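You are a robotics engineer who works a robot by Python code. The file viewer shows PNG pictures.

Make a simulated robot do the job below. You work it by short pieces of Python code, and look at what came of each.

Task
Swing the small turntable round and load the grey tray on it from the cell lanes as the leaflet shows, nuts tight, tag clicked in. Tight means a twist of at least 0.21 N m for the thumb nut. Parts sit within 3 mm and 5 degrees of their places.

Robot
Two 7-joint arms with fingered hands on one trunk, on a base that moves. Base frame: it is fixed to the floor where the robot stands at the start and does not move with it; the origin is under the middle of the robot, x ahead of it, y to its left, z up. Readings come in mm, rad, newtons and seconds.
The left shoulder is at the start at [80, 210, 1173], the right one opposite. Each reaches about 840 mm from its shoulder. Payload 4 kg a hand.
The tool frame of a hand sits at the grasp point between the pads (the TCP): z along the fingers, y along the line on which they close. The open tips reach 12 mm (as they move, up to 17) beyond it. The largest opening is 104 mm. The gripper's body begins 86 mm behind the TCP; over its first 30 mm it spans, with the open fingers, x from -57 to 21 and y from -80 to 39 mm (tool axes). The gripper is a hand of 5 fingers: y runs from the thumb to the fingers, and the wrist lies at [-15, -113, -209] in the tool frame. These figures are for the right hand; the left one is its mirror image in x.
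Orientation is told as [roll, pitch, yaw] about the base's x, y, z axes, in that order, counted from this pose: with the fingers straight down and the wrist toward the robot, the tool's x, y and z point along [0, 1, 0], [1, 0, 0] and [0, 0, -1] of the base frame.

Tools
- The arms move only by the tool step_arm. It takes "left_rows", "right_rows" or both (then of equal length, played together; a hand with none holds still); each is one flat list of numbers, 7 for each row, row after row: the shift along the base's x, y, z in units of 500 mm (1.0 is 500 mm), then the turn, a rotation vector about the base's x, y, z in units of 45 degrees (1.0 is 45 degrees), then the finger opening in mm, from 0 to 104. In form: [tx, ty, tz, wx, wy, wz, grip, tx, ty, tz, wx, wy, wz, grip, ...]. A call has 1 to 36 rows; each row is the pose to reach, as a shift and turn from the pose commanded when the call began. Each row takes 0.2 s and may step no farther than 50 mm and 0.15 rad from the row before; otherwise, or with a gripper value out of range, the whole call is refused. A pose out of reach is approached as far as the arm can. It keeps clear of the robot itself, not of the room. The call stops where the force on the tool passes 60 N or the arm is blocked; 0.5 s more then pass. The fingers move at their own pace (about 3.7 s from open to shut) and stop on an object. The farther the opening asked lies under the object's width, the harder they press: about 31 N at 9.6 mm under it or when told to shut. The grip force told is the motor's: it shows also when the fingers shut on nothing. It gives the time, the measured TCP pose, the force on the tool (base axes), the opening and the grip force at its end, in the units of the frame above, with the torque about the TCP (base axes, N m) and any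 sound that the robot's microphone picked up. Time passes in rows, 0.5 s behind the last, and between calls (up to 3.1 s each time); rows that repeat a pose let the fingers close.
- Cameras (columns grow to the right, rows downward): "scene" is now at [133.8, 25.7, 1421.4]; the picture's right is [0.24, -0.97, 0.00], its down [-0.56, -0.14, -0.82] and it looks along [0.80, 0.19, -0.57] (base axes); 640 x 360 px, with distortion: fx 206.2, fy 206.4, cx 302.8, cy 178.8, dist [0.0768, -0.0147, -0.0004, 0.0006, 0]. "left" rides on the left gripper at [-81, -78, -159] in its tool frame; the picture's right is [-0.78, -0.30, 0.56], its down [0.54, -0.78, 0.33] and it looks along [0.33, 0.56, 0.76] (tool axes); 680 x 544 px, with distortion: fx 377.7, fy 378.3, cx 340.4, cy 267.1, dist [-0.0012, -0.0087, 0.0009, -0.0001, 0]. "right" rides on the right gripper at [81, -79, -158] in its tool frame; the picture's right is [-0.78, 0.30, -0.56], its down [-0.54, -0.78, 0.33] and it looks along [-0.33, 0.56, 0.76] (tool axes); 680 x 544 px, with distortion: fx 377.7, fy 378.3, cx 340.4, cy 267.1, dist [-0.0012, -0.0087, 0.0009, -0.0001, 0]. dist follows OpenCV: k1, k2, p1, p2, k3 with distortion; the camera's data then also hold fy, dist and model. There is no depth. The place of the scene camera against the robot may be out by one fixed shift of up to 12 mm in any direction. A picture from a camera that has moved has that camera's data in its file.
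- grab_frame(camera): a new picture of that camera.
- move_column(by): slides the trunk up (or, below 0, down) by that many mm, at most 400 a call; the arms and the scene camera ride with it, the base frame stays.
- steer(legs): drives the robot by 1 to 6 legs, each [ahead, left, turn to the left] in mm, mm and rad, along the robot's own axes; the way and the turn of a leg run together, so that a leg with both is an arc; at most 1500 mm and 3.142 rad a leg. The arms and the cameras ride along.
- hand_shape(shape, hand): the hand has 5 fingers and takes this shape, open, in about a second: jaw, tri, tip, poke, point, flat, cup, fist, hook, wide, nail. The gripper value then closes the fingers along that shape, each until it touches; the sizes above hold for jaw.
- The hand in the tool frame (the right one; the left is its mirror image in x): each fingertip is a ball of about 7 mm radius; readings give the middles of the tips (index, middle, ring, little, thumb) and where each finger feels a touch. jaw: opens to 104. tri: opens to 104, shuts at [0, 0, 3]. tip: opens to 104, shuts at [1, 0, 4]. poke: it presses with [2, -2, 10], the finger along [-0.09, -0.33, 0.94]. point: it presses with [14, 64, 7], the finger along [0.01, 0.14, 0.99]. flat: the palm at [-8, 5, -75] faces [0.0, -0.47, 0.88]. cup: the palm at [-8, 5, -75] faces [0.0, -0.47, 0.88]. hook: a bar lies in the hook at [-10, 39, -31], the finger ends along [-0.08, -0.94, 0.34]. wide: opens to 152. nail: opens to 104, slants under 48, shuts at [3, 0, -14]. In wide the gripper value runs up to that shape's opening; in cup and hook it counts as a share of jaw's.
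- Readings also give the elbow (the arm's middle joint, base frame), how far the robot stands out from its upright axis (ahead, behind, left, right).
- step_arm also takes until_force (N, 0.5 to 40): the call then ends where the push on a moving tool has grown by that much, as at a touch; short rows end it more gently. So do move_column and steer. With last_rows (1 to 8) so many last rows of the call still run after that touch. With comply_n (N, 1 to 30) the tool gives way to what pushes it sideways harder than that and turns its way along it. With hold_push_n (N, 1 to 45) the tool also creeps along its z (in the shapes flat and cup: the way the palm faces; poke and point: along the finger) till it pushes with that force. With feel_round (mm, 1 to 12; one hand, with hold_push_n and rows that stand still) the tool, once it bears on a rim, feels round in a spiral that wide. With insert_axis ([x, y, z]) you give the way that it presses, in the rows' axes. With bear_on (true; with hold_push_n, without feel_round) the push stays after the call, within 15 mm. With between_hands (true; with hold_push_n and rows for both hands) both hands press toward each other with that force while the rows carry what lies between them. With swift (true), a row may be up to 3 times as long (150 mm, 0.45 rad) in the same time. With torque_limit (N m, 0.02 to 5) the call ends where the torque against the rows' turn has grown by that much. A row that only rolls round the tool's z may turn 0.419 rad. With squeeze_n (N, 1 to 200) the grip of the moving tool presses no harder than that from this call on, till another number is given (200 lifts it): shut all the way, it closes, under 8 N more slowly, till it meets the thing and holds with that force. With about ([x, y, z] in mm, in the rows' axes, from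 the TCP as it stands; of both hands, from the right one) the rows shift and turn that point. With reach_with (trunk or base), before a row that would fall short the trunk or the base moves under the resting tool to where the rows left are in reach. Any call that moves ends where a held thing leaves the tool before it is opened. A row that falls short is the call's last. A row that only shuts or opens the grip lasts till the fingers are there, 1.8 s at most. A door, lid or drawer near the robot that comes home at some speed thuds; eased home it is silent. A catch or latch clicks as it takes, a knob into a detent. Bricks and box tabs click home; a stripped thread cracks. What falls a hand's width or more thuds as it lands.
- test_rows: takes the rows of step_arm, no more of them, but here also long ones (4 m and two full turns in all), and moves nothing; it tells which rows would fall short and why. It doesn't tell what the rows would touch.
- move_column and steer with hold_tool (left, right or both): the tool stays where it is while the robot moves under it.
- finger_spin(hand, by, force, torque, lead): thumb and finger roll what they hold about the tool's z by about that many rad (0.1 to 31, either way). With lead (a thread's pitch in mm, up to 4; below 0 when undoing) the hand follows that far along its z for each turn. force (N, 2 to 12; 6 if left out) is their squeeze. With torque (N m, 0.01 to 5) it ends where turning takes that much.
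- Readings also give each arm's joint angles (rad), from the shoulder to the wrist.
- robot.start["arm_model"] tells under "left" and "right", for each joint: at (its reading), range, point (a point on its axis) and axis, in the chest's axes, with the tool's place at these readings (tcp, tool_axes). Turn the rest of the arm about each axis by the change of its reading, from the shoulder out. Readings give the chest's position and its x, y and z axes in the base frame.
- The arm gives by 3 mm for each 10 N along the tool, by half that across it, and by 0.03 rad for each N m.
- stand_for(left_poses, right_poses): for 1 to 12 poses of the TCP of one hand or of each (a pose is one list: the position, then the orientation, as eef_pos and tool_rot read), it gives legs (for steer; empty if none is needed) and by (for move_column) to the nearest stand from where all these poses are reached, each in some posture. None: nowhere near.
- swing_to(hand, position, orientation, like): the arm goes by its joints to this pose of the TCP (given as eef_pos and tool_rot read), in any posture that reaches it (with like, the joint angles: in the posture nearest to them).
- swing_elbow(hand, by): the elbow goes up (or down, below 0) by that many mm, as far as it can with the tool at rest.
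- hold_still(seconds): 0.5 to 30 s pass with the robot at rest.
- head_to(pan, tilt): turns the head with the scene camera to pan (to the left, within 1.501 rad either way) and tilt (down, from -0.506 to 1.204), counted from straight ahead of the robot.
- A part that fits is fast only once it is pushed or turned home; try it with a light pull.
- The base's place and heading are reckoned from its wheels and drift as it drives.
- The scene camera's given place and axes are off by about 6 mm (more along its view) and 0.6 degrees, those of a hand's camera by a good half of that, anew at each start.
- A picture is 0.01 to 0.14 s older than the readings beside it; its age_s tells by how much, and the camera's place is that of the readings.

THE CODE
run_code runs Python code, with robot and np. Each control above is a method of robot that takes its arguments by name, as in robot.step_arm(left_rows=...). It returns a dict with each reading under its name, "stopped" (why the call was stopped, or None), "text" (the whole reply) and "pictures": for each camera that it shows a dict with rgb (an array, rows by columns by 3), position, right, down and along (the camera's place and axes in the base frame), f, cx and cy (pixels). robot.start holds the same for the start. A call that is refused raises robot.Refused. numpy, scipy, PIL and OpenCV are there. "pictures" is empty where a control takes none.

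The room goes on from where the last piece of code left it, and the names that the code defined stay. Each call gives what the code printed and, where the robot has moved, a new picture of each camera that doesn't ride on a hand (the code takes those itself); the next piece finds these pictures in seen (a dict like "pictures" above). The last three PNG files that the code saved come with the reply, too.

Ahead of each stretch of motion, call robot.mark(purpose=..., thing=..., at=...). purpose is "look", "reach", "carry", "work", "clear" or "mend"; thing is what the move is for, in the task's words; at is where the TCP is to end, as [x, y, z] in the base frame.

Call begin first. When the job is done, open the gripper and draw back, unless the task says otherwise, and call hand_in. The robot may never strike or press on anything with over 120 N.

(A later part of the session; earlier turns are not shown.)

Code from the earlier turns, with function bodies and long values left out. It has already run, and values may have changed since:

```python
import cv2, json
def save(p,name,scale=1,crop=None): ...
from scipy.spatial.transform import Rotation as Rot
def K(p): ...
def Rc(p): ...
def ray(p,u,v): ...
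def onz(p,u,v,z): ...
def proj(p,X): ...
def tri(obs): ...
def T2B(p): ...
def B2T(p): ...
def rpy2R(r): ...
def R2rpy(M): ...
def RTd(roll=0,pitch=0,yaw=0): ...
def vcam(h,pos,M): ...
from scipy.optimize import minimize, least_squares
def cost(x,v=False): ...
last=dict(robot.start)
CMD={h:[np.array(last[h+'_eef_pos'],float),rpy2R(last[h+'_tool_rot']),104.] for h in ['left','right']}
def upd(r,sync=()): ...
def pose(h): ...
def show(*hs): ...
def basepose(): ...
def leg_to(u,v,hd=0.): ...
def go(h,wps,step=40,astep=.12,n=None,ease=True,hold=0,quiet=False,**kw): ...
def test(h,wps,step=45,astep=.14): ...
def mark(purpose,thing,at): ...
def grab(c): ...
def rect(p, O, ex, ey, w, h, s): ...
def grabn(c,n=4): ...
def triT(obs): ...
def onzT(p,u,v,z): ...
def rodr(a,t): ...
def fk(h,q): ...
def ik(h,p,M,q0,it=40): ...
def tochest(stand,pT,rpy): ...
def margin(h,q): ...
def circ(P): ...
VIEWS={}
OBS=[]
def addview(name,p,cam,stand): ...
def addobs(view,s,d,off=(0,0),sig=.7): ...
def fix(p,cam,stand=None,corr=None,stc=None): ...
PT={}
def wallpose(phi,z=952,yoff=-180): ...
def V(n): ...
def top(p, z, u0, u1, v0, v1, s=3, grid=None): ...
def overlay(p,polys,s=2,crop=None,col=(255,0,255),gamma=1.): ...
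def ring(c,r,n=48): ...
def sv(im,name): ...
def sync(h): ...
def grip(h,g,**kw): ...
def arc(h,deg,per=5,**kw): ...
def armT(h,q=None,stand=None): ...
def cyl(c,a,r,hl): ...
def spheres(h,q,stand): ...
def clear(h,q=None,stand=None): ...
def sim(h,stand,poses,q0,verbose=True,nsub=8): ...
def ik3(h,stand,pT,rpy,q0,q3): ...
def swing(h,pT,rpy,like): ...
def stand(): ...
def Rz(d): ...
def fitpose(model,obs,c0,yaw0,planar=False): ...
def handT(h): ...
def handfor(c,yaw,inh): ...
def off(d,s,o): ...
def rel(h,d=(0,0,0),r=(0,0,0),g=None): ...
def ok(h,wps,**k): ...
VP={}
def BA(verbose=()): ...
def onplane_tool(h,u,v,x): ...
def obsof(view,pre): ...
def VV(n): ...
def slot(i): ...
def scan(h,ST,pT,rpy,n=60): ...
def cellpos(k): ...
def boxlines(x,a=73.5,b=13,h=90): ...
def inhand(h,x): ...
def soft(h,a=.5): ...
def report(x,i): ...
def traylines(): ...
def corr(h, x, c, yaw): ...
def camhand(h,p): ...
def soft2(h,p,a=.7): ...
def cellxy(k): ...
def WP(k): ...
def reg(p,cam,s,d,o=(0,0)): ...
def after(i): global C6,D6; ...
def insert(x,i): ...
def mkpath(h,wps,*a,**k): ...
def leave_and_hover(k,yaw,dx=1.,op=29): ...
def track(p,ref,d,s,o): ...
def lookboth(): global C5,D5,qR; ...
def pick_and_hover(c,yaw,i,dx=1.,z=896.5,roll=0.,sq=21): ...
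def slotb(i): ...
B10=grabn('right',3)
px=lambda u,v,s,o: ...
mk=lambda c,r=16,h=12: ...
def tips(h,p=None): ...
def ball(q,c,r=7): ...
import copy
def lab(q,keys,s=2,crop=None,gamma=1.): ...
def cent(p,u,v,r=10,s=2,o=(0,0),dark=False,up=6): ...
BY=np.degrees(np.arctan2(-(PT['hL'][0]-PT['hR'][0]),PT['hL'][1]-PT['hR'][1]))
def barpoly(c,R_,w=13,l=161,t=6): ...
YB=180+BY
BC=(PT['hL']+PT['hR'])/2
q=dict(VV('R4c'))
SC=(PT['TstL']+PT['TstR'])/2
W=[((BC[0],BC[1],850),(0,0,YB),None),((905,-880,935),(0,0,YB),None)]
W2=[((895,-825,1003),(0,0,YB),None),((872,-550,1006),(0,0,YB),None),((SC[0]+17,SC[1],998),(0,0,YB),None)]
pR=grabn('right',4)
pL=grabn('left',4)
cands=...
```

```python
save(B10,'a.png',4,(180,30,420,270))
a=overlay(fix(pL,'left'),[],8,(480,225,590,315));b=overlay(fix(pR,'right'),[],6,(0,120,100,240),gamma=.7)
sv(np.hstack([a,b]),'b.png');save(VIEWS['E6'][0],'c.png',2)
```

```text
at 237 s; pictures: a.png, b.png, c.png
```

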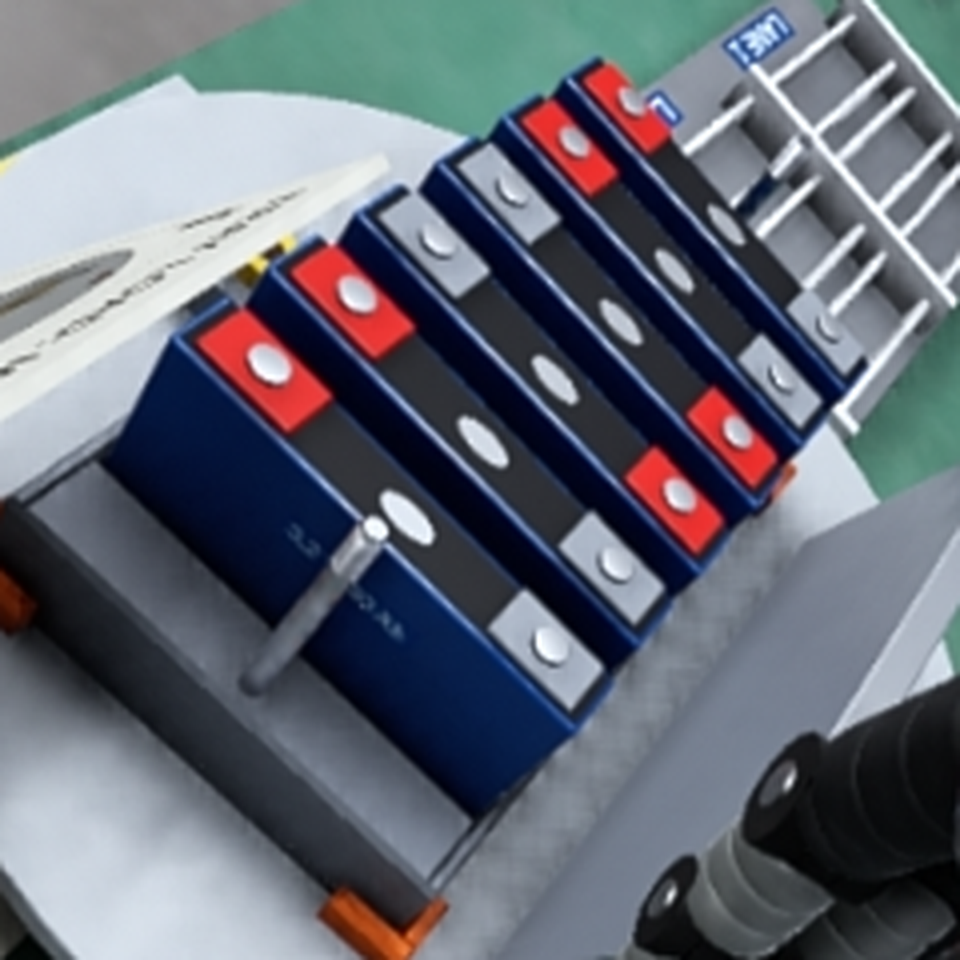

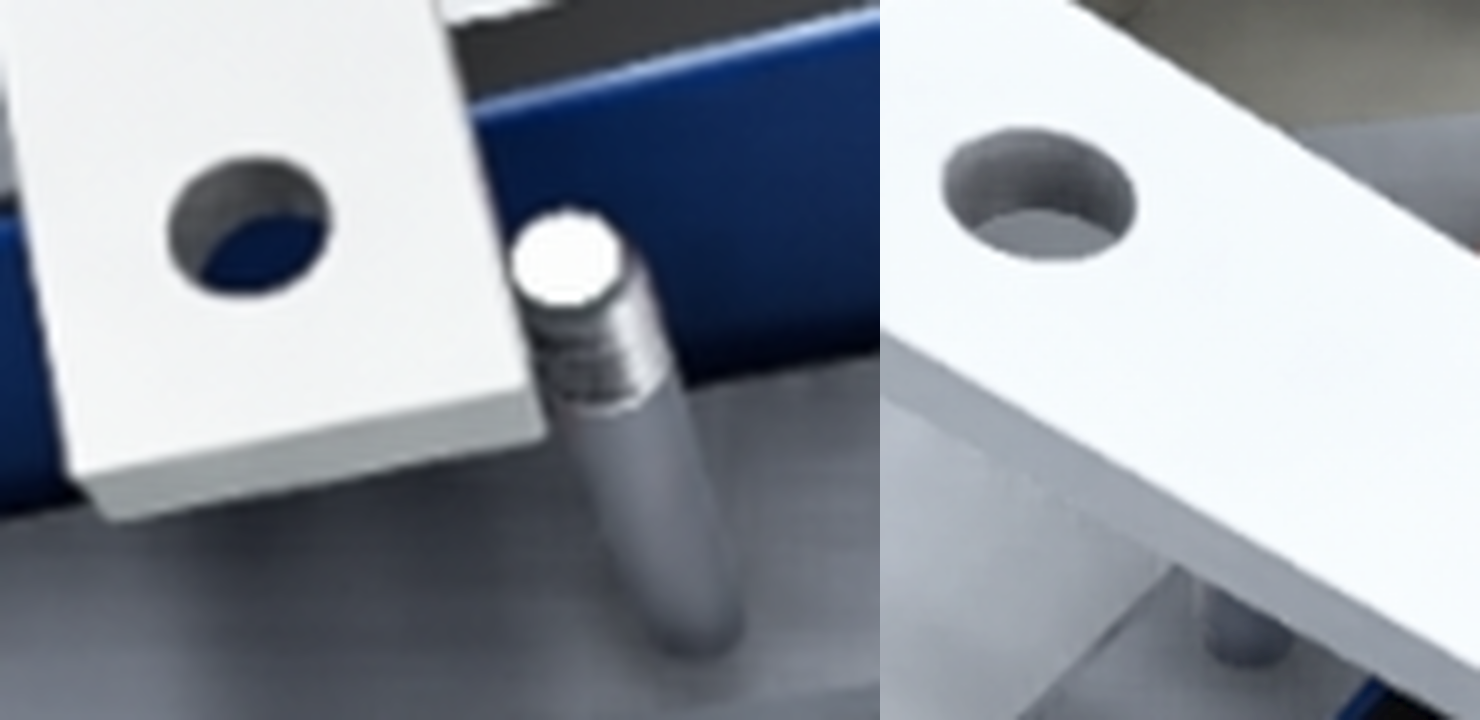

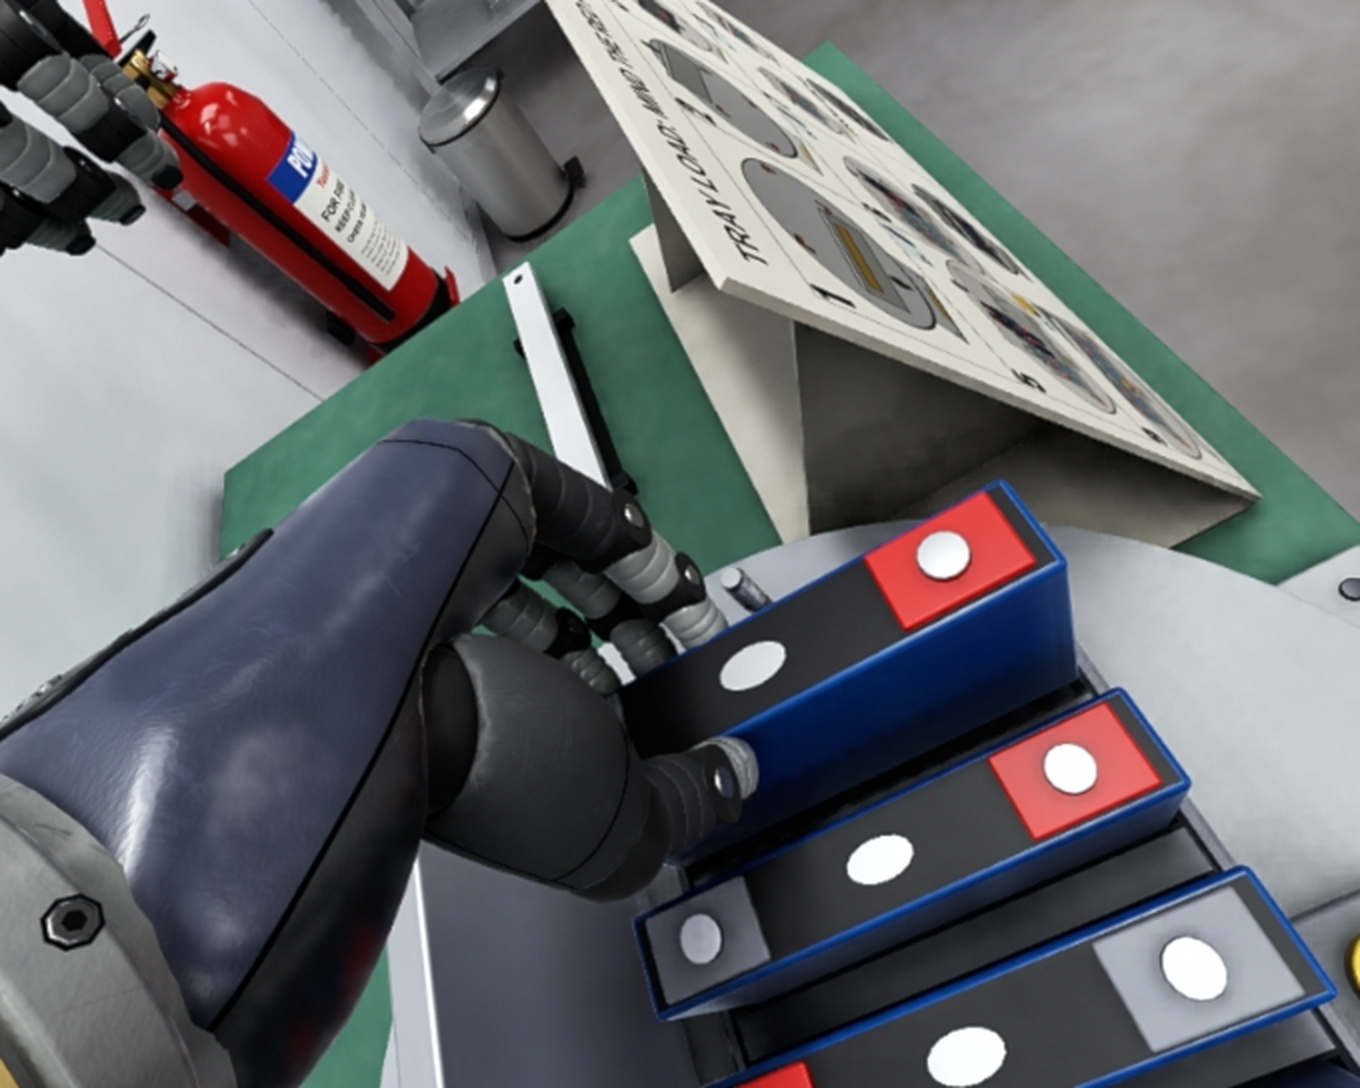

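```python
addview('B10',B10,'right',3);addview('R4d',pR,'right',4);addview('L4d',pL,'left',4)
addobs('B10',4,dict(c6p=(270,362),c5p=(358,293),c4p=(438,237),c3p=(512,188),c2p=(574,139),c1p=(633,98),c6v=(407,517),c5v=(483,441),c4v=(554,378),c3v=(620,321),c2v=(674,270),c1v=(727,224),c6g=(551,644),c5g=(617,563),c4g=(681,494),c3g=(739,430),c2g=(783,375),c1g=(828,324),TstL=(375,528),TstR=(799,146)),(180,30),.4)
addobs('R4d',2,dict(c6p=(369,306),c5p=(499,394),c4p=(610,474),c6g=(121,603),c5g=(311,690),c4g=(469,773),c3g=(611,846),c2g=(729,902),c1g=(833,955),TtrBL=(251,277)),sig=.45)
addobs('L4d',2,dict(c1p=(1296,373),c2p=(1246,247),c3p=(1202,143),c4p=(1166,48),c1g=(909,476),c2g=(896,366),c3g=(881,274),c4g=(871,186),tag=(533,272)),sig=.45)
addobs('L4d',8,dict(TstR=(566,257)),(480,225),.3)
addobs('L4a',2,dict(c1p=(1301,380),c2p=(1251,253),c3p=(1206,148),c2g=(899,371),c3g=(884,278),c6g=(852,52)),sig=.5)
addobs('E6',2,dict(c5p=(1070,768),c5v=(880,859),c5g=(700,938),c4p=(1194,967),c4v=(966,1056)),sig=1.)
BA(('Tst','c1','c6','Tsock'))
print(VP['L4d'].round(1),VP['R4d'].round(1),np.linalg.norm(PT['TstL']-PT['TstR']))
from scipy.ndimage import map_coordinates,gaussian_filter1d
BW=13.
def bR(x): return Rot.from_euler('xyz',x[3:6],degrees=True).as_matrix()
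def edgepts(q,x,segs,rng=7):
    g=q['rgb'].astype(float).min(2);out=[]
    for s,y0,y1 in segs:
        for y in np.arange(y0,y1,5.):
            P_=proj(q,T2B(x[:3]+np.array([[s*BW,y,0],[s*BW,y+1,0],[s*(BW+1),y,0]])@bR(x).T))
            t=P_[1]-P_[0];t/=np.linalg.norm(t);n=np.array([-t[1],t[0]]);n*=np.sign(n@(P_[2]-P_[0]))
            if not(8<P_[0,0]<672 and 8<P_[0,1]<536):continue
            d=np.arange(-rng,rng,.1);pr=np.mean([map_coordinates(g,(P_[0]+k*t+d[:,None]*n)[:,::-1].T,order=1) for k in(-1,0,1)],0)
            gr=-gaussian_filter1d(pr,6,order=1)*10
            pk=[i for i in range(1,len(d)-1) if gr[i]>=gr[i-1] and gr[i]>gr[i+1] and gr[i]>12]
            if pk:out.append((s,P_[0]+d[pk[0]]*n))
    return out
def fitbar(x0,views,its=(8,3),pz=None):
    x=np.array(x0,float)
    def f(x,E):
        r=[]
        for (q,pts,segs),e in zip(views,E):
            for m,uv in pts: r+=list((proj(q,T2B((x[:3]+bR(x)@m)[None]))[0]-uv)/.3)
            for s,uv in e:
                P_=proj(q,T2B(x[:3]+np.c_[np.full(65,s*x[6]),np.linspace(-160,160,65),np.zeros(65)]@bR(x).T));i=min(np.linalg.norm(P_-uv,axis=1).argmin(),63)
                t=P_[i+1]-P_[i];t/=np.linalg.norm(t);r.append((t[0]*(uv-P_[i])[1]-t[1]*(uv-P_[i])[0])/.6)
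        return np.r_[r,(x[2]-x0[2])/(pz or 3),(x[3]-x0[3])/1,(x[4]-x0[4])/3,(x[6]-13.1)/.2]
    x=least_squares(f,np.r_[x[:6],13.1],args=([[]]*len(views),)).x
    for rg in its:
        E=[edgepts(q,x,segs,rg) for q,pts,segs in views];o=least_squares(f,x,args=(E,),loss='cauchy');x=o.x
    print('bar',x.round(2),'n',[len(e) for e in E],'med',np.median(abs(o.fun)).round(2),'sd',np.sqrt(np.diag(np.linalg.inv(o.jac.T@o.jac))).round(2))
    for s,k in((1,'TstR'),(-1,'TstL')):print(' hole bottom - stud',k,(x[:3]+bR(x)@[0,s*146,-9]-PT[k]).round(2))
    return x
qL=VV('L4d');qR=VV('R4d')
SL=[(1,25,150),(-1,25,150)];SR=[(1,-135,-25),(-1,-155,-25)]
xb=fitbar([848,-449.5,997,0,0,-1.4],[(qL,[((0,146,0),px(249,225,8,(480,225)))],SL),(qR,[((0,-146,0),px(159,193,6,(0,120)))],SR)])
studs=lambda:[ring(PT[k],3.5) for k in('TstL','TstR')]+[ring(PT[k]-[0,0,84],4) for k in('TstL','TstR')]
sv(overlay(qL,barpoly(xb[:3],bR(xb),l=160,t=9)+studs(),4,(400,30,640,320)),'a.png');sv(overlay(qR,barpoly(xb[:3],bR(xb),l=160,t=9)+studs(),3,(0,90,520,480)),'b.png')
```

```text
scene [ 2.4  1.9  1.  -2.   6.9 -1.6] +- [0.9 1.4 1.3 1.6 1.2 1. ]
left [-2.7 -5.3 -2.   3.  -2.4 -4.5] +- [0.8 0.6 1.1 0.9 0.9 0.8]
right [ 0.7  2.7  0.  -0.9  6.  -3.9] +- [0.9 0.6 1.1 1.  0.9 0.8]
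TstL [ 826.6 -595.4  980.9] [0.4 0.5 1.4]
TstR [ 834.  -305.1  978.8] [0.4 0.5 1.5]
Tsock [ 729.2 -446.8  889. ] [0.5 0.6 1.7]
c1v [ 833.7 -340.   956. ] [0.5 0.6 1.6]
c1g [ 885.4 -341.6  960.2] [0.5 0.5 1.5]
c6v [ 828.8 -559.5  955.4] [0.6 1.9 2.5]
c6p [ 776.6 -558.8  960.7] [0.5 0.5 1.5]
c1p [ 781.7 -338.9  961.1] [0.5 0.5 1.6]
c6g [ 880.5 -560.3  960.4] [0.4 0.5 1.5]
rms 0.75 big [('A1', 'lfTL', [-0.1, -3.3]), ('B5', 'lnFL', [-3.9, 0.0]), ('B8', 'v22', [-3.1, -0.1]), ('B8', 'TstR', [3.3, -1.3]), ('C5', 'TtrBR', [-5.3, -0.0]), ('C5', 'TtrFR', [1.7, 5.5]), ('N2', 'TtrFR', [0.1, 4.4])]
[ 0.1  0.1 -0.2  0.2  0.4  0.2] [ 0.4  0.1 -0.7  0.3  0.5 -0.1] 290.30916799576204
bar [ 847.7  -449.84  998.17    0.26   -1.91   -0.79   13.13] n [49, 48] med 0.15 sd [0.08 0.16 0.28 0.08 0.48 0.05 0.05]
 hole bottom - stud TstR [16.    1.32 11.04]
 hole bottom - stud TstL [19.39 -0.44  7.56]
at 237 s; pictures: a.png, b.png
```

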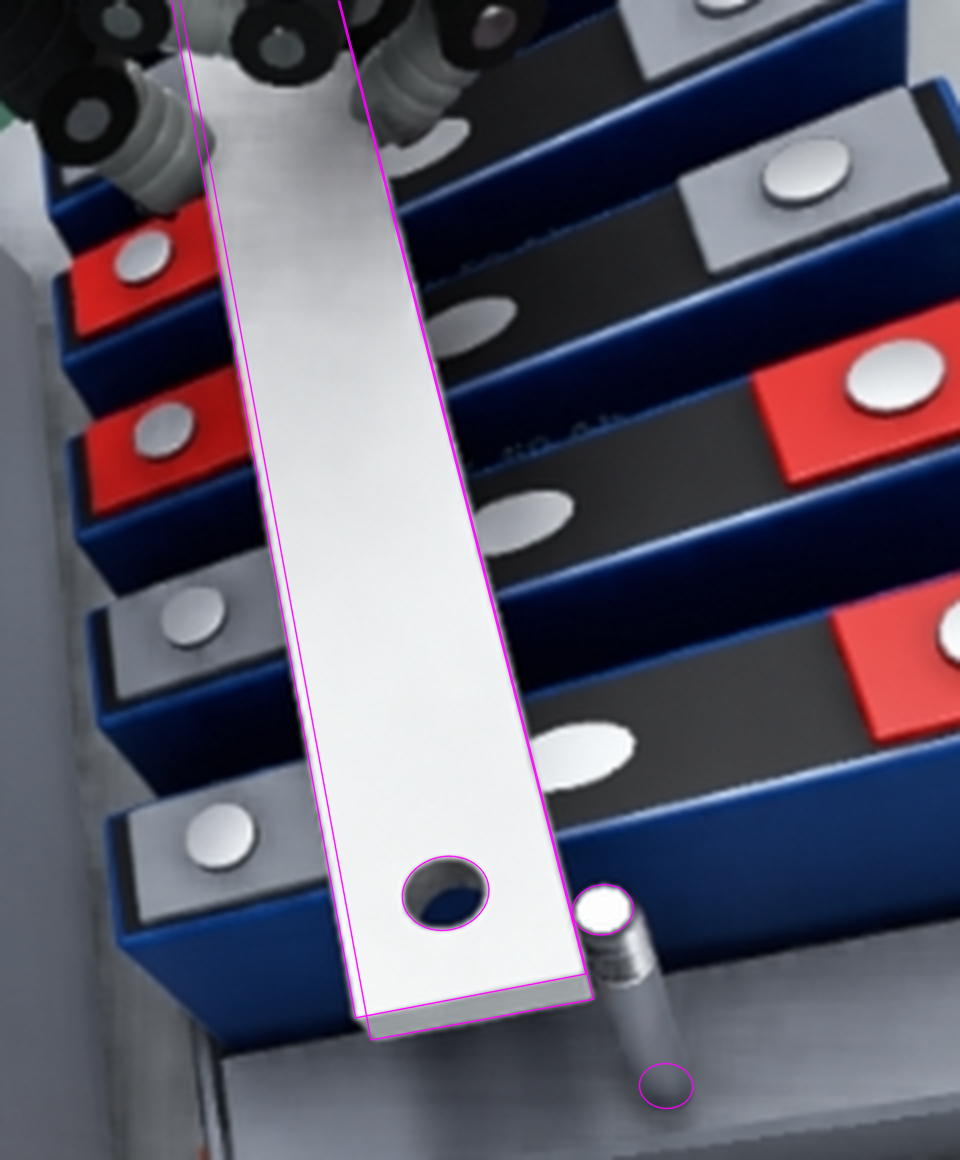

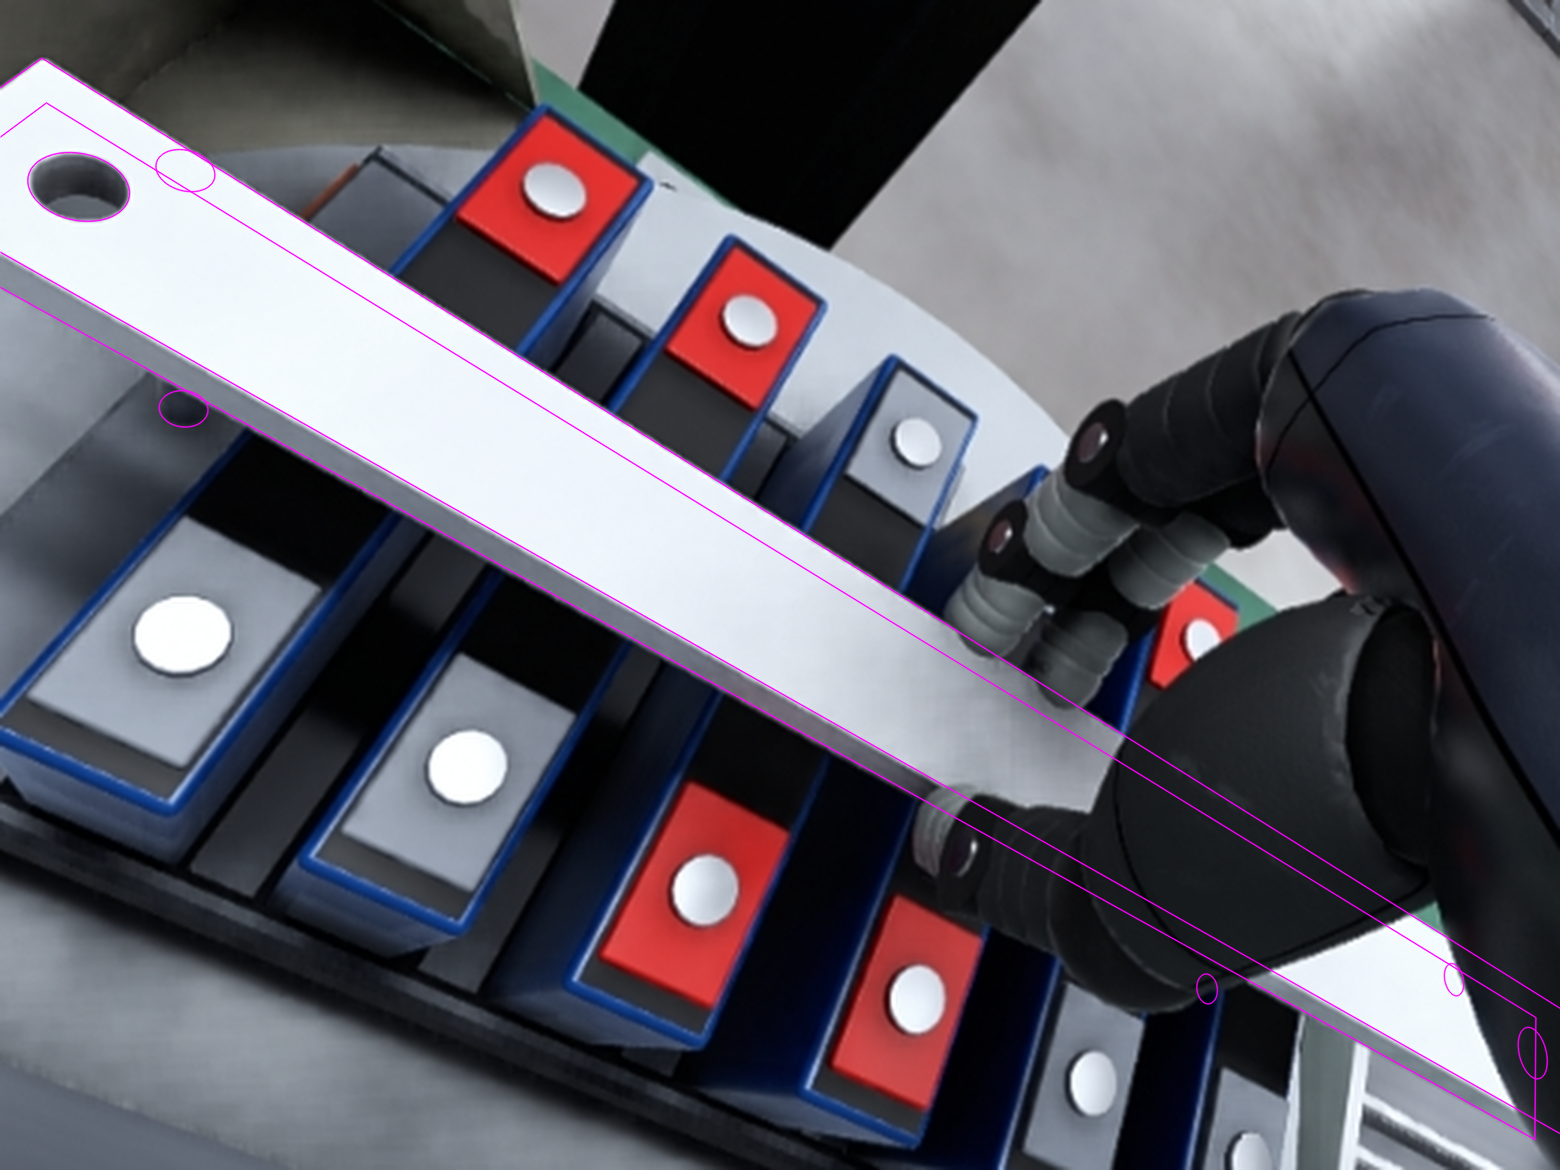

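```python
PT['TstR']=np.array([834.0,-304.3,980.5]);PT['TstL']=np.array([826.6,-595.7,980.5]);ST_L=PT['TstR'].copy();ST_R=PT['TstL'].copy()
SC=(ST_L+ST_R)/2;SY=-np.degrees(np.arctan2(7.4,291.4));print(SC,SY)
x=xb[:6].copy();x[4]*=.5
pT,M=corr('right',x,[SC[0],SC[1],992],SY)
go('right',[(pT,M,None)],n=5)
REFS={'left':(pL,qL),'right':(pR,qR)}
def track(cam,p,keys,r=13,sr=10):
    # register a new picture by matching warped patches round known points
    p0,q0=REFS[cam];q=fix(p,cam);d={}
    for k in keys:
        c=PT[k];s=4
        A=top(q0,c[2],c[0]-9,c[0]+9,c[1]-9,c[1]+9,s);B_=top(q,c[2],c[0]-14,c[0]+14,c[1]-14,c[1]+14,s)
        m=cv2.matchTemplate(B_,A,cv2.TM_CCOEFF_NORMED);_,mx,_,l=cv2.minMaxLoc(m)
        if mx<.8:continue
        X=c+[(20-l[1])/s,(20-l[0])/s,0];d[k]=tuple(proj(q,T2B(X[None]))[0])
    print(cam,list(d));return reg(p,cam,1,d)
KL=['c1p','c2p','c3p','c4p','c1g','c2g','c3g'];KR=['c6p','c5p','c4p','c6g','c5g','c4g','c3g','c2g','c1g']
def holepx(q,X):
    uv=proj(q,T2B(X[None]))[0];g=q['rgb'].astype(np.float32).min(2);r=26;x0,y0=int(uv[0])-r,int(uv[1])-r
    g=np.pad(g,40,mode='edge')[y0+40:y0+41+2*r,x0+40:x0+41+2*r];g=cv2.resize(g,None,fx=4,fy=4)
    n,L,st,ce=cv2.connectedComponentsWithStats((g<np.percentile(g,85)-35).astype(np.uint8));i=1+np.argmin([np.linalg.norm(c-4*r)+1e3*(s[4]<800) for c,s in zip(ce[1:],st[1:])])
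    cn=cv2.convexHull(np.argwhere(L==i)[:,::-1].astype(np.int32));e=cv2.fitEllipse(cn)
    return ((e[0][0]+.5)/4-.5+x0,(e[0][1]+.5)/4-.5+y0)
def lookbar(x0):
    global pL,pR,qL,qR
    pR=grabn('right',4);pL=grabn('left',4);qL=track('left',pL,KL);qR=track('right',pR,KR);x0=np.array(x0,float)
    x=fitbar(x0,[(qL,[((0,146,0),holepx(qL,x0[:3]+bR(x0)@[0,146,0]))],SL),(qR,[((0,-146,0),holepx(qR,x0[:3]+bR(x0)@[0,-146,0]))],SR)])
    P_=barpoly(x[:3],bR(x),l=160,t=9)+studs()
    sv(np.hstack([overlay(qL,P_,8,(500,210,600,310)),overlay(qR,P_,8,(0,105,100,205))]),'a.png');return x
xb=lookbar([SC[0],SC[1],992,0,-1,SY])
```

```text
[ 830.3 -450.   980.5] -1.4546934175695467
t 239.4 stopped None []
right T [ 828.6 -450.4  992.7] [  0.1  -0.9 178.1] F(T) [-0.4  1.  -1.1] M [ 0.01 -0.   -0.01] w 18.1 gf 18.6 q [-0.199, 1.309, -1.618, 1.134, 1.998, -1.574, -1.826] elb [ 895. -735. 1242.]
   right_touch [[9.0, 12.4, 4.0], [-9.4, 11.8, 3.9], None, None, [-0.6, -13.5, 2.9]]
left ['c1p', 'c2p', 'c3p', 'c4p', 'c1g', 'c2g', 'c3g']
reg left [ 0.2 -0.4 -0.4 -1.  -0.2 -1.4] 0.27
right ['c6p', 'c5p', 'c4p', 'c5g', 'c4g', 'c3g', 'c2g', 'c1g']
reg right [0.1 0.3 0.1 0.8 0.1 1.4] 0.25
bar [ 830.26 -449.32  992.99    0.2    -0.2    -2.3    13.03] n [50, 48] med 0.1 sd [0.09 0.16 0.28 0.09 0.49 0.05 0.04]
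 hole bottom - stud TstR [2.14 0.89 3.98]
 hole bottom - stud TstL [-2.15  0.52  2.99]
at 239 s; pictures: scene, a.png
```

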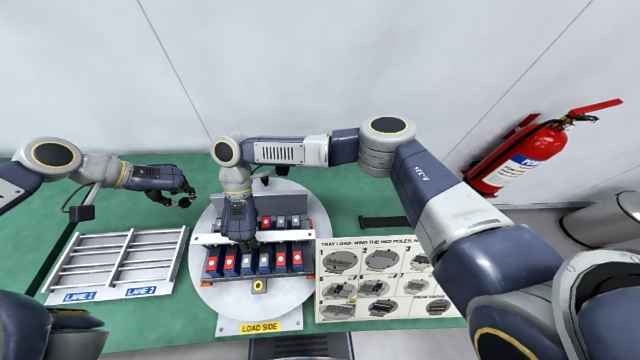

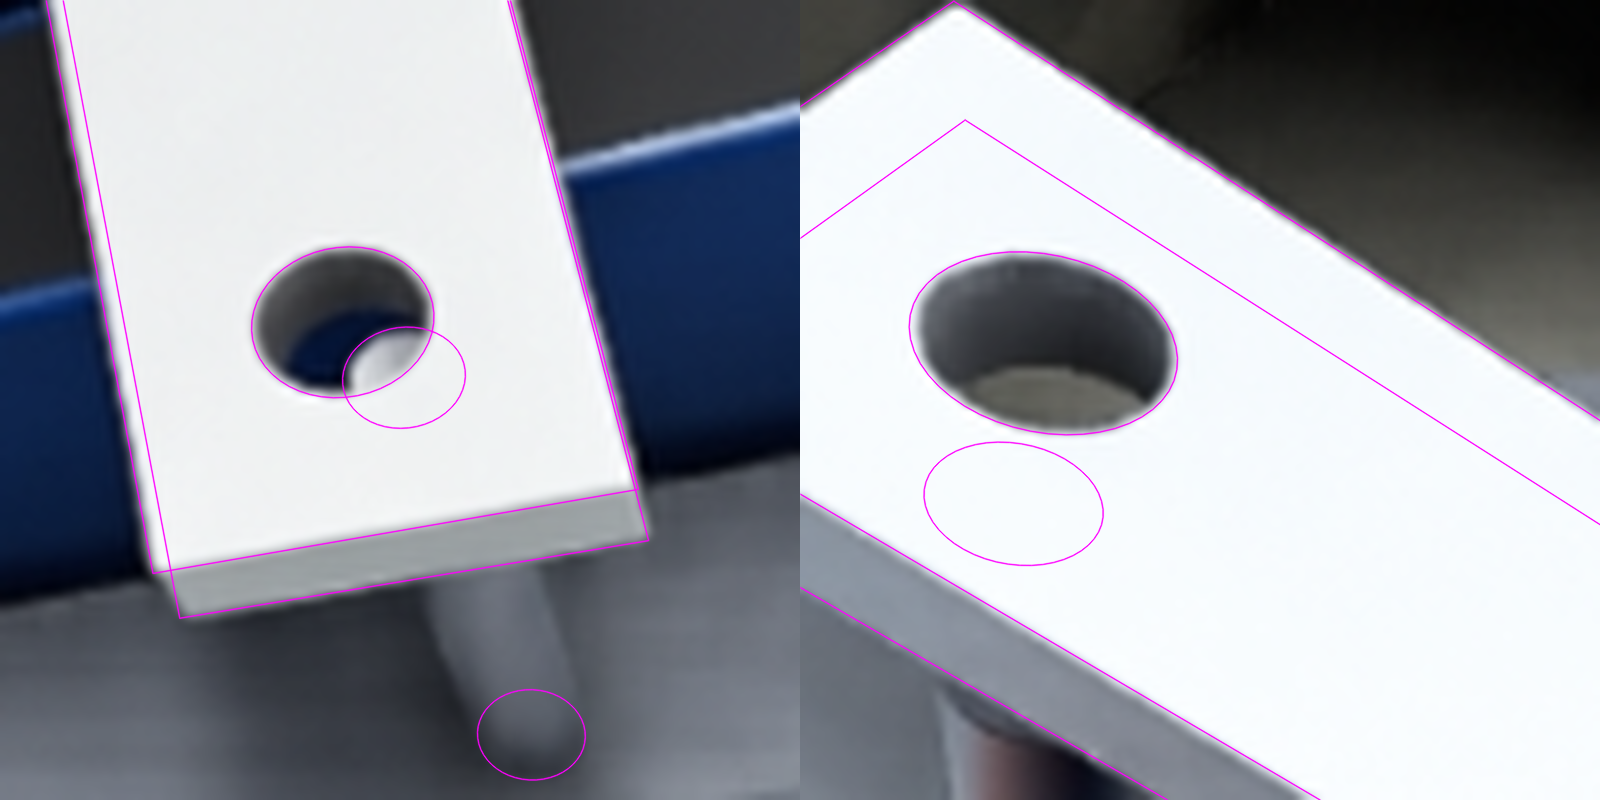

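```python
x=xb[:6].copy();x[4]=0
p1,M=corr('right',x,[SC[0],SC[1],991.2],SY);p2,_=corr('right',x,[SC[0],SC[1],980],SY)
go('right',[(p1,M,None)],n=2)
xb=lookbar([SC[0],SC[1],991.2,0,0,SY])
```

```text
t 240.1 stopped None []
right T [ 828.9 -451.1  992.6] [  0.5  -1.1 178.7] F(T) [ 0.4 -0.1  3. ] M [ 0.    0.   -0.03] w 18.4 gf 18.2 q [-0.208, 1.318, -1.637, 1.122, 2.012, -1.574, -1.838] elb [ 895. -731. 1247.]
   right_touch [[8.7, 12.3, 3.8], [-9.3, 11.9, 4.2], None, None, [0.7, -14.4, 2.7]]
left ['c1p', 'c2p', 'c3p', 'c4p', 'c1g', 'c2g', 'c3g']
reg left [-0.  -0.4 -0.5 -0.9 -0.1 -1. ] 0.27
right ['c6p', 'c5p', 'c4p', 'c6g', 'c5g', 'c4g', 'c3g', 'c2g', 'c1g']
reg right [-0.2  0.3 -0.5 -0.2  0.3  1.5] 0.24
bar [ 830.31 -450.96  992.29   -0.04    0.02   -2.23   13.02] n [50, 48] med 0.1 sd [0.1  0.2  0.28 0.13 0.52 0.05 0.04]
 hole bottom - stud TstR [ 1.99 -0.78  2.69]
 hole bottom - stud TstL [-1.97 -1.16  2.88]
at 240 s; pictures: scene, a.png
```

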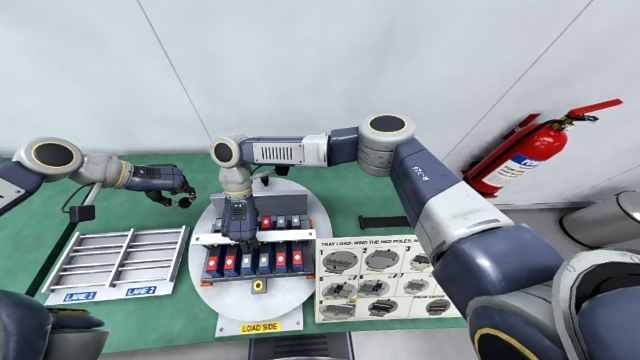

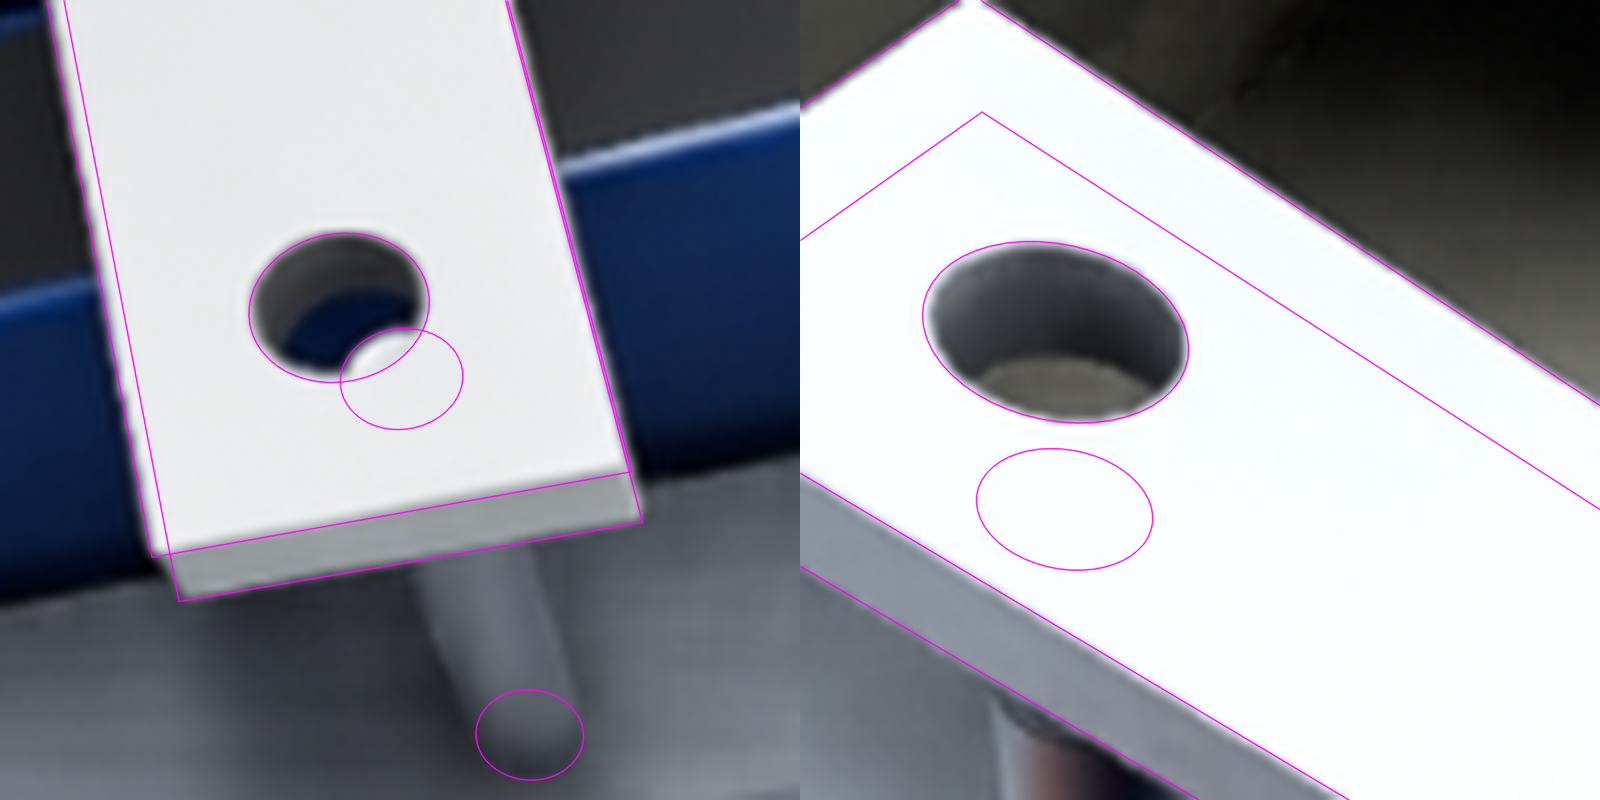

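```python
PT['TstR']=np.array([834.0,-303.7,982.]);PT['TstL']=np.array([826.6,-595.7,982.]);ST_L=PT['TstR'].copy();ST_R=PT['TstL'].copy();SC=(ST_L+ST_R)/2
go('right',[rel('right',(0,.9,1.8),(-.1,0,.15))],n=2)
xb=lookbar([SC[0],SC[1],993,0,0,SY])
```

```text
t 240.9 stopped None []
right T [ 829.3 -449.1  992.1] [  0.5  -1.1 179.1] F(T) [ 0.1  1.2 -1.6] M [0.02 0.   0.  ] w 18.4 gf 18.0 q [-0.215, 1.318, -1.634, 1.114, 2.011, -1.583, -1.845] elb [ 892. -730. 1244.]
   right_touch [[8.8, 12.2, 4.3], [-8.2, 12.0, 3.5], None, None, [1.6, -14.1, 3.6]]
left ['c1p', 'c2p', 'c3p', 'c4p', 'c1g', 'c2g', 'c3g']
reg left [ 0.2 -0.4 -0.2 -1.   0.  -1.5] 0.22
right ['c6p', 'c5p', 'c4p', 'c5g', 'c4g', 'c3g', 'c2g', 'c1g']
reg right [ 0.6  0.5 -1.  -0.3  0.1 -0.3] 0.13
bar [ 830.93 -449.81  992.2     0.09    0.23   -1.87   13.01] n [50, 48] med 0.12 sd [0.09 0.19 0.28 0.12 0.52 0.05 0.04]
 hole bottom - stud TstR [ 1.65 -0.18  1.43]
 hole bottom - stud TstL [-0.47 -0.02  0.97]
at 241 s; pictures: scene, a.png
```

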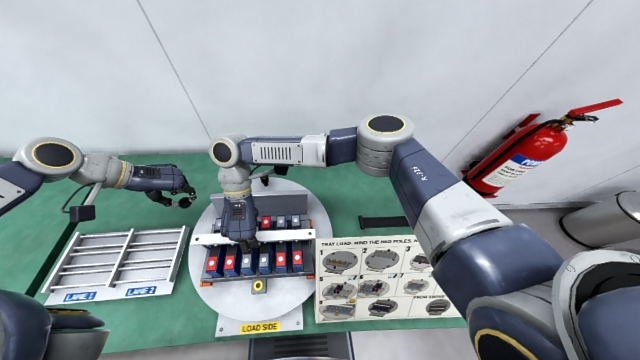

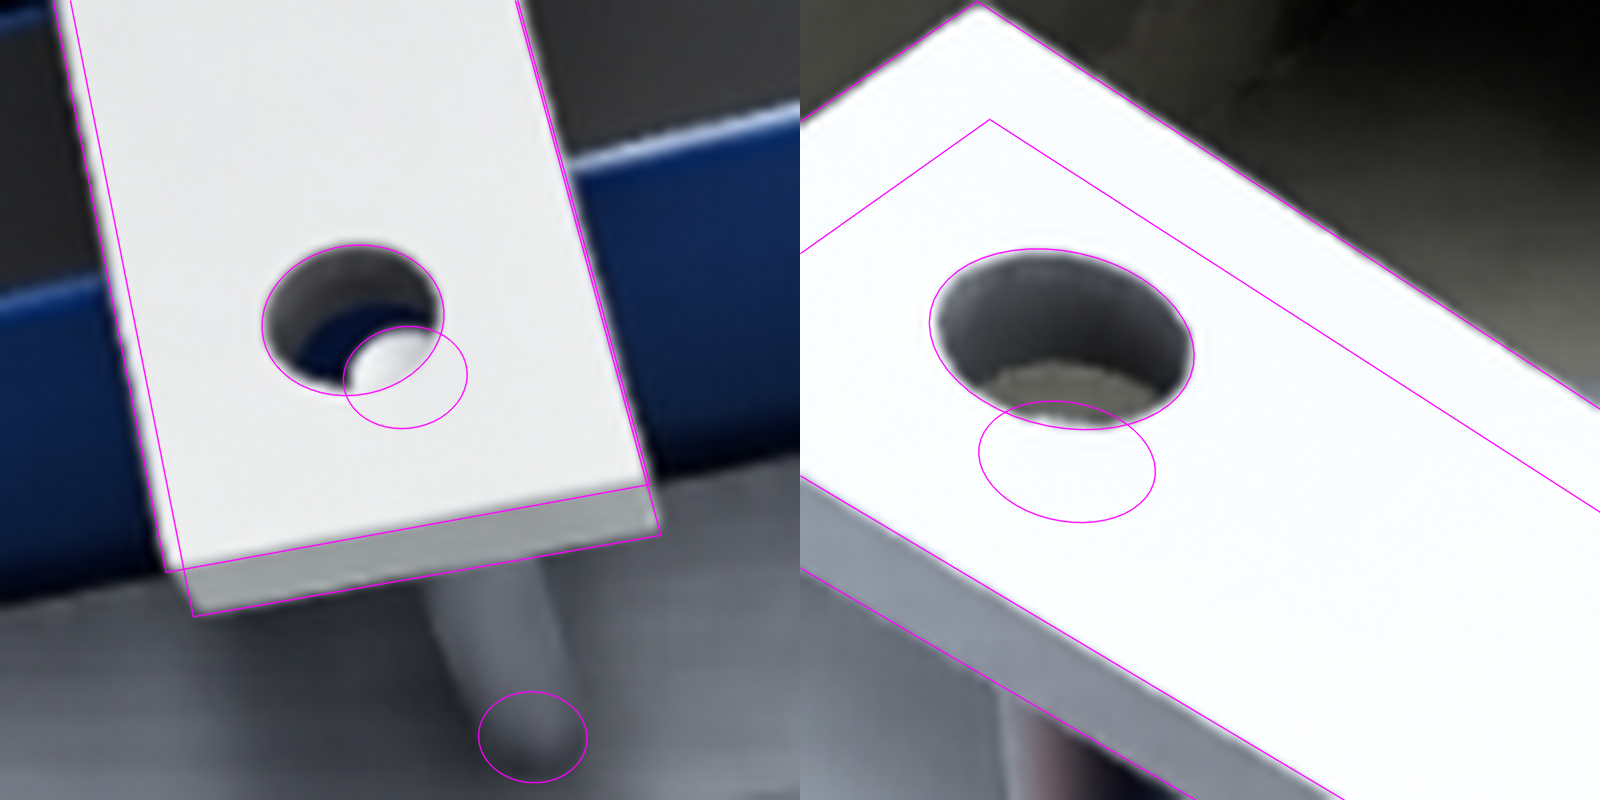

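```python
a=rel('right',(-.6,0,.7),(0,0,.38));b=rel('right',(-.6,0,-12),(0,0,.38))
ra,_=mkpath('right',[a],n=2);rb,end=mkpath('right',[b],n=1)
rows=list(ra)+[ra[-1]+(rb[-1]-ra[-1])*f for f in (.1,.25,.45,.7,1)]
r=robot.step_arm(right_rows=[float(x) for x in np.ravel(rows)],until_force=3);keep=copy.deepcopy(end);CMD['right']=end;upd(r,sync=['right'] if r['stopped'] else []);show('right')
z=pose('right')[0][2]
xb=lookbar([SC[0],SC[1],z,0,0,SY])
```

```text
t 242.7 stopped None []
right T [ 829.  -450.1  980.4] [  0.7  -1.  179.4] F(T) [-1.2  0.2 -2.3] M [-0.02  0.02 -0.01] w 18.4 gf 17.9 q [-0.223, 1.295, -1.641, 1.098, 1.991, -1.573, -1.861] elb [ 893. -724. 1242.]
   right_touch [[9.0, 11.9, 4.1], [-8.7, 12.6, 3.4], None, None, [1.3, -13.7, 3.0]]
left ['c1p', 'c2p', 'c3p', 'c1g', 'c2g', 'c3g']
reg left [ 0.1 -0.2 -0.5 -0.4  0.2 -1.1] 0.23
right ['c6p', 'c5p', 'c4p', 'c5g', 'c4g', 'c3g', 'c2g', 'c1g']
reg right [-0.  -0.2 -0.   0.7  0.3  1. ] 0.19
bar [ 830.4  -450.1   980.66   -0.      0.04   -1.63   13.04] n [50, 48] med 0.12 sd [0.1  0.21 0.29 0.13 0.53 0.05 0.05]
 hole bottom - stud TstR [  0.55  -0.46 -10.34]
 hole bottom - stud TstL [ -0.37  -0.34 -10.34]
at 243 s; pictures: scene, a.png
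```

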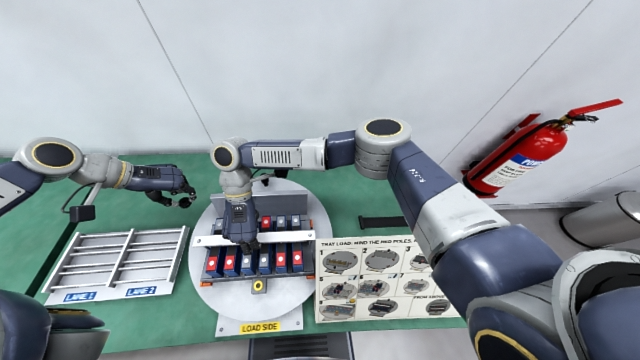

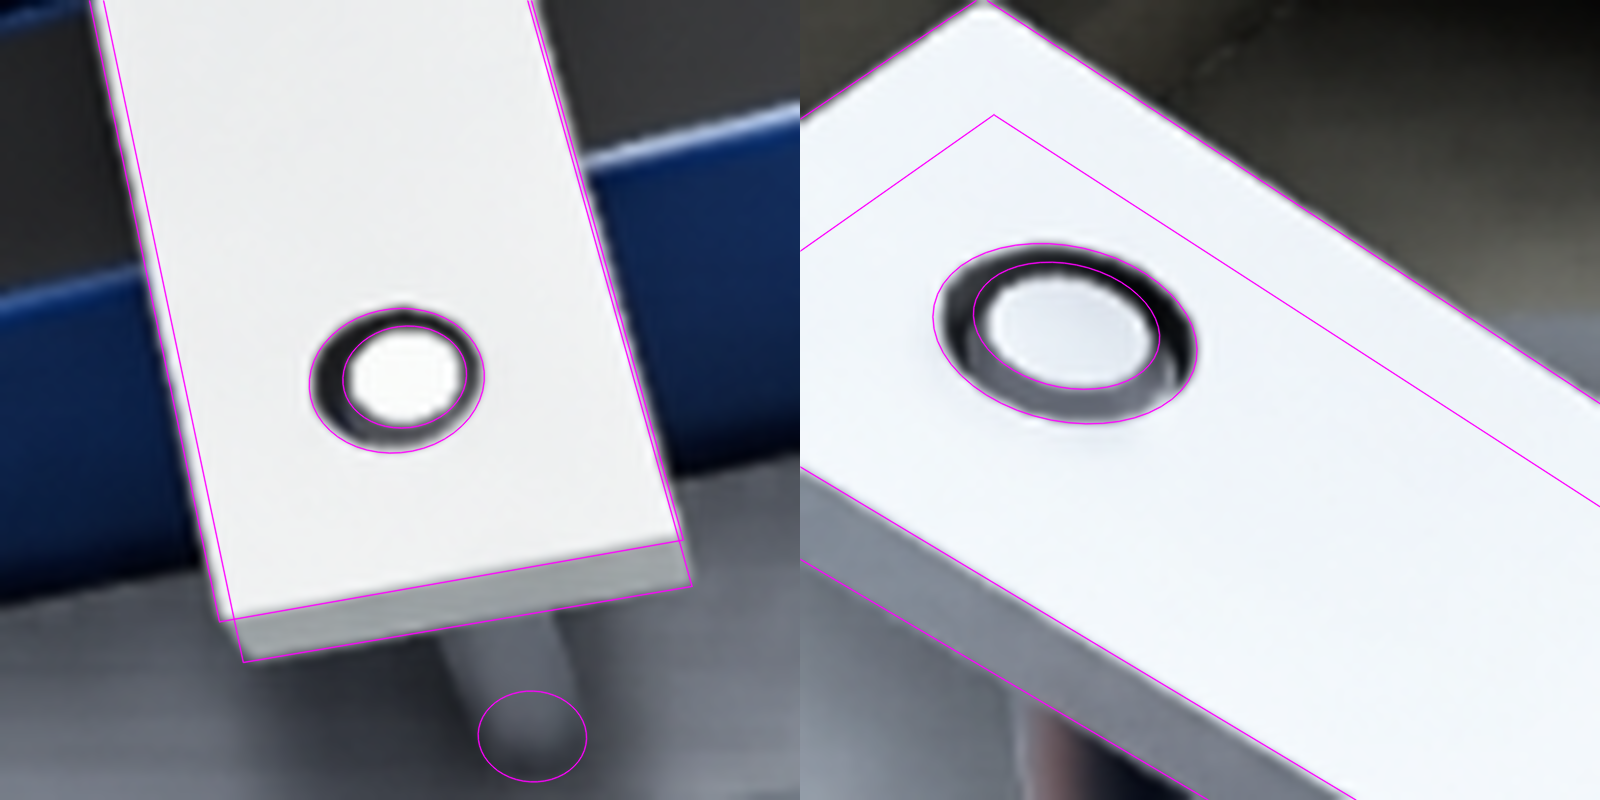

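```python
go('right',[rel('right',(0,0.2,-17))],n=6,until_force=3.5)
z=pose('right')[0][2]
xb=lookbar([SC[0],SC[1],z,0,0,SY]);save(pL,'b.png',2);save(pR,'c.png',2)
```

```text
t 244.4 stopped stopped in row 6 (right hand): the force on the tool changed by as much as was asked; the commanded pose now lies on the row's line, as far along as the tool got []
right T [ 828.2 -449.4  968.8] [  0.7  -1.  179.4] F(T) [-0.4 -0.4 -0.9] M [-0.   -0.01  0.  ] w 18.4 gf 18.3 q [-0.229, 1.272, -1.641, 1.084, 1.97, -1.564, -1.873] elb [ 889. -725. 1230.]
   right_touch [[7.6, 12.5, 3.9], [-10.3, 10.7, 3.8], None, None, [0.2, -14.0, 3.4]]
left ['c1p', 'c2p', 'c3p', 'c1g', 'c2g', 'c3g']
reg left [ 0.  -0.2 -0.4 -0.5 -0.  -0.8] 0.28
right ['c6p', 'c5p', 'c4p', 'c5g', 'c4g', 'c3g', 'c2g']
reg right [-0.6  0.   0.1  1.  -0.6  0.1] 0.3
bar [ 829.66 -450.5   969.54   -1.65   -0.07   -1.44   13.04] n [50, 48] med 0.13 sd [0.12 0.28 0.31 0.15 0.57 0.08 0.05]
 hole bottom - stud TstR [ -0.66  -1.16 -25.67]
 hole bottom - stud TstL [ -0.6   -0.95 -17.25]
at 244 s; pictures: scene, a.png, b.png, c.png
```

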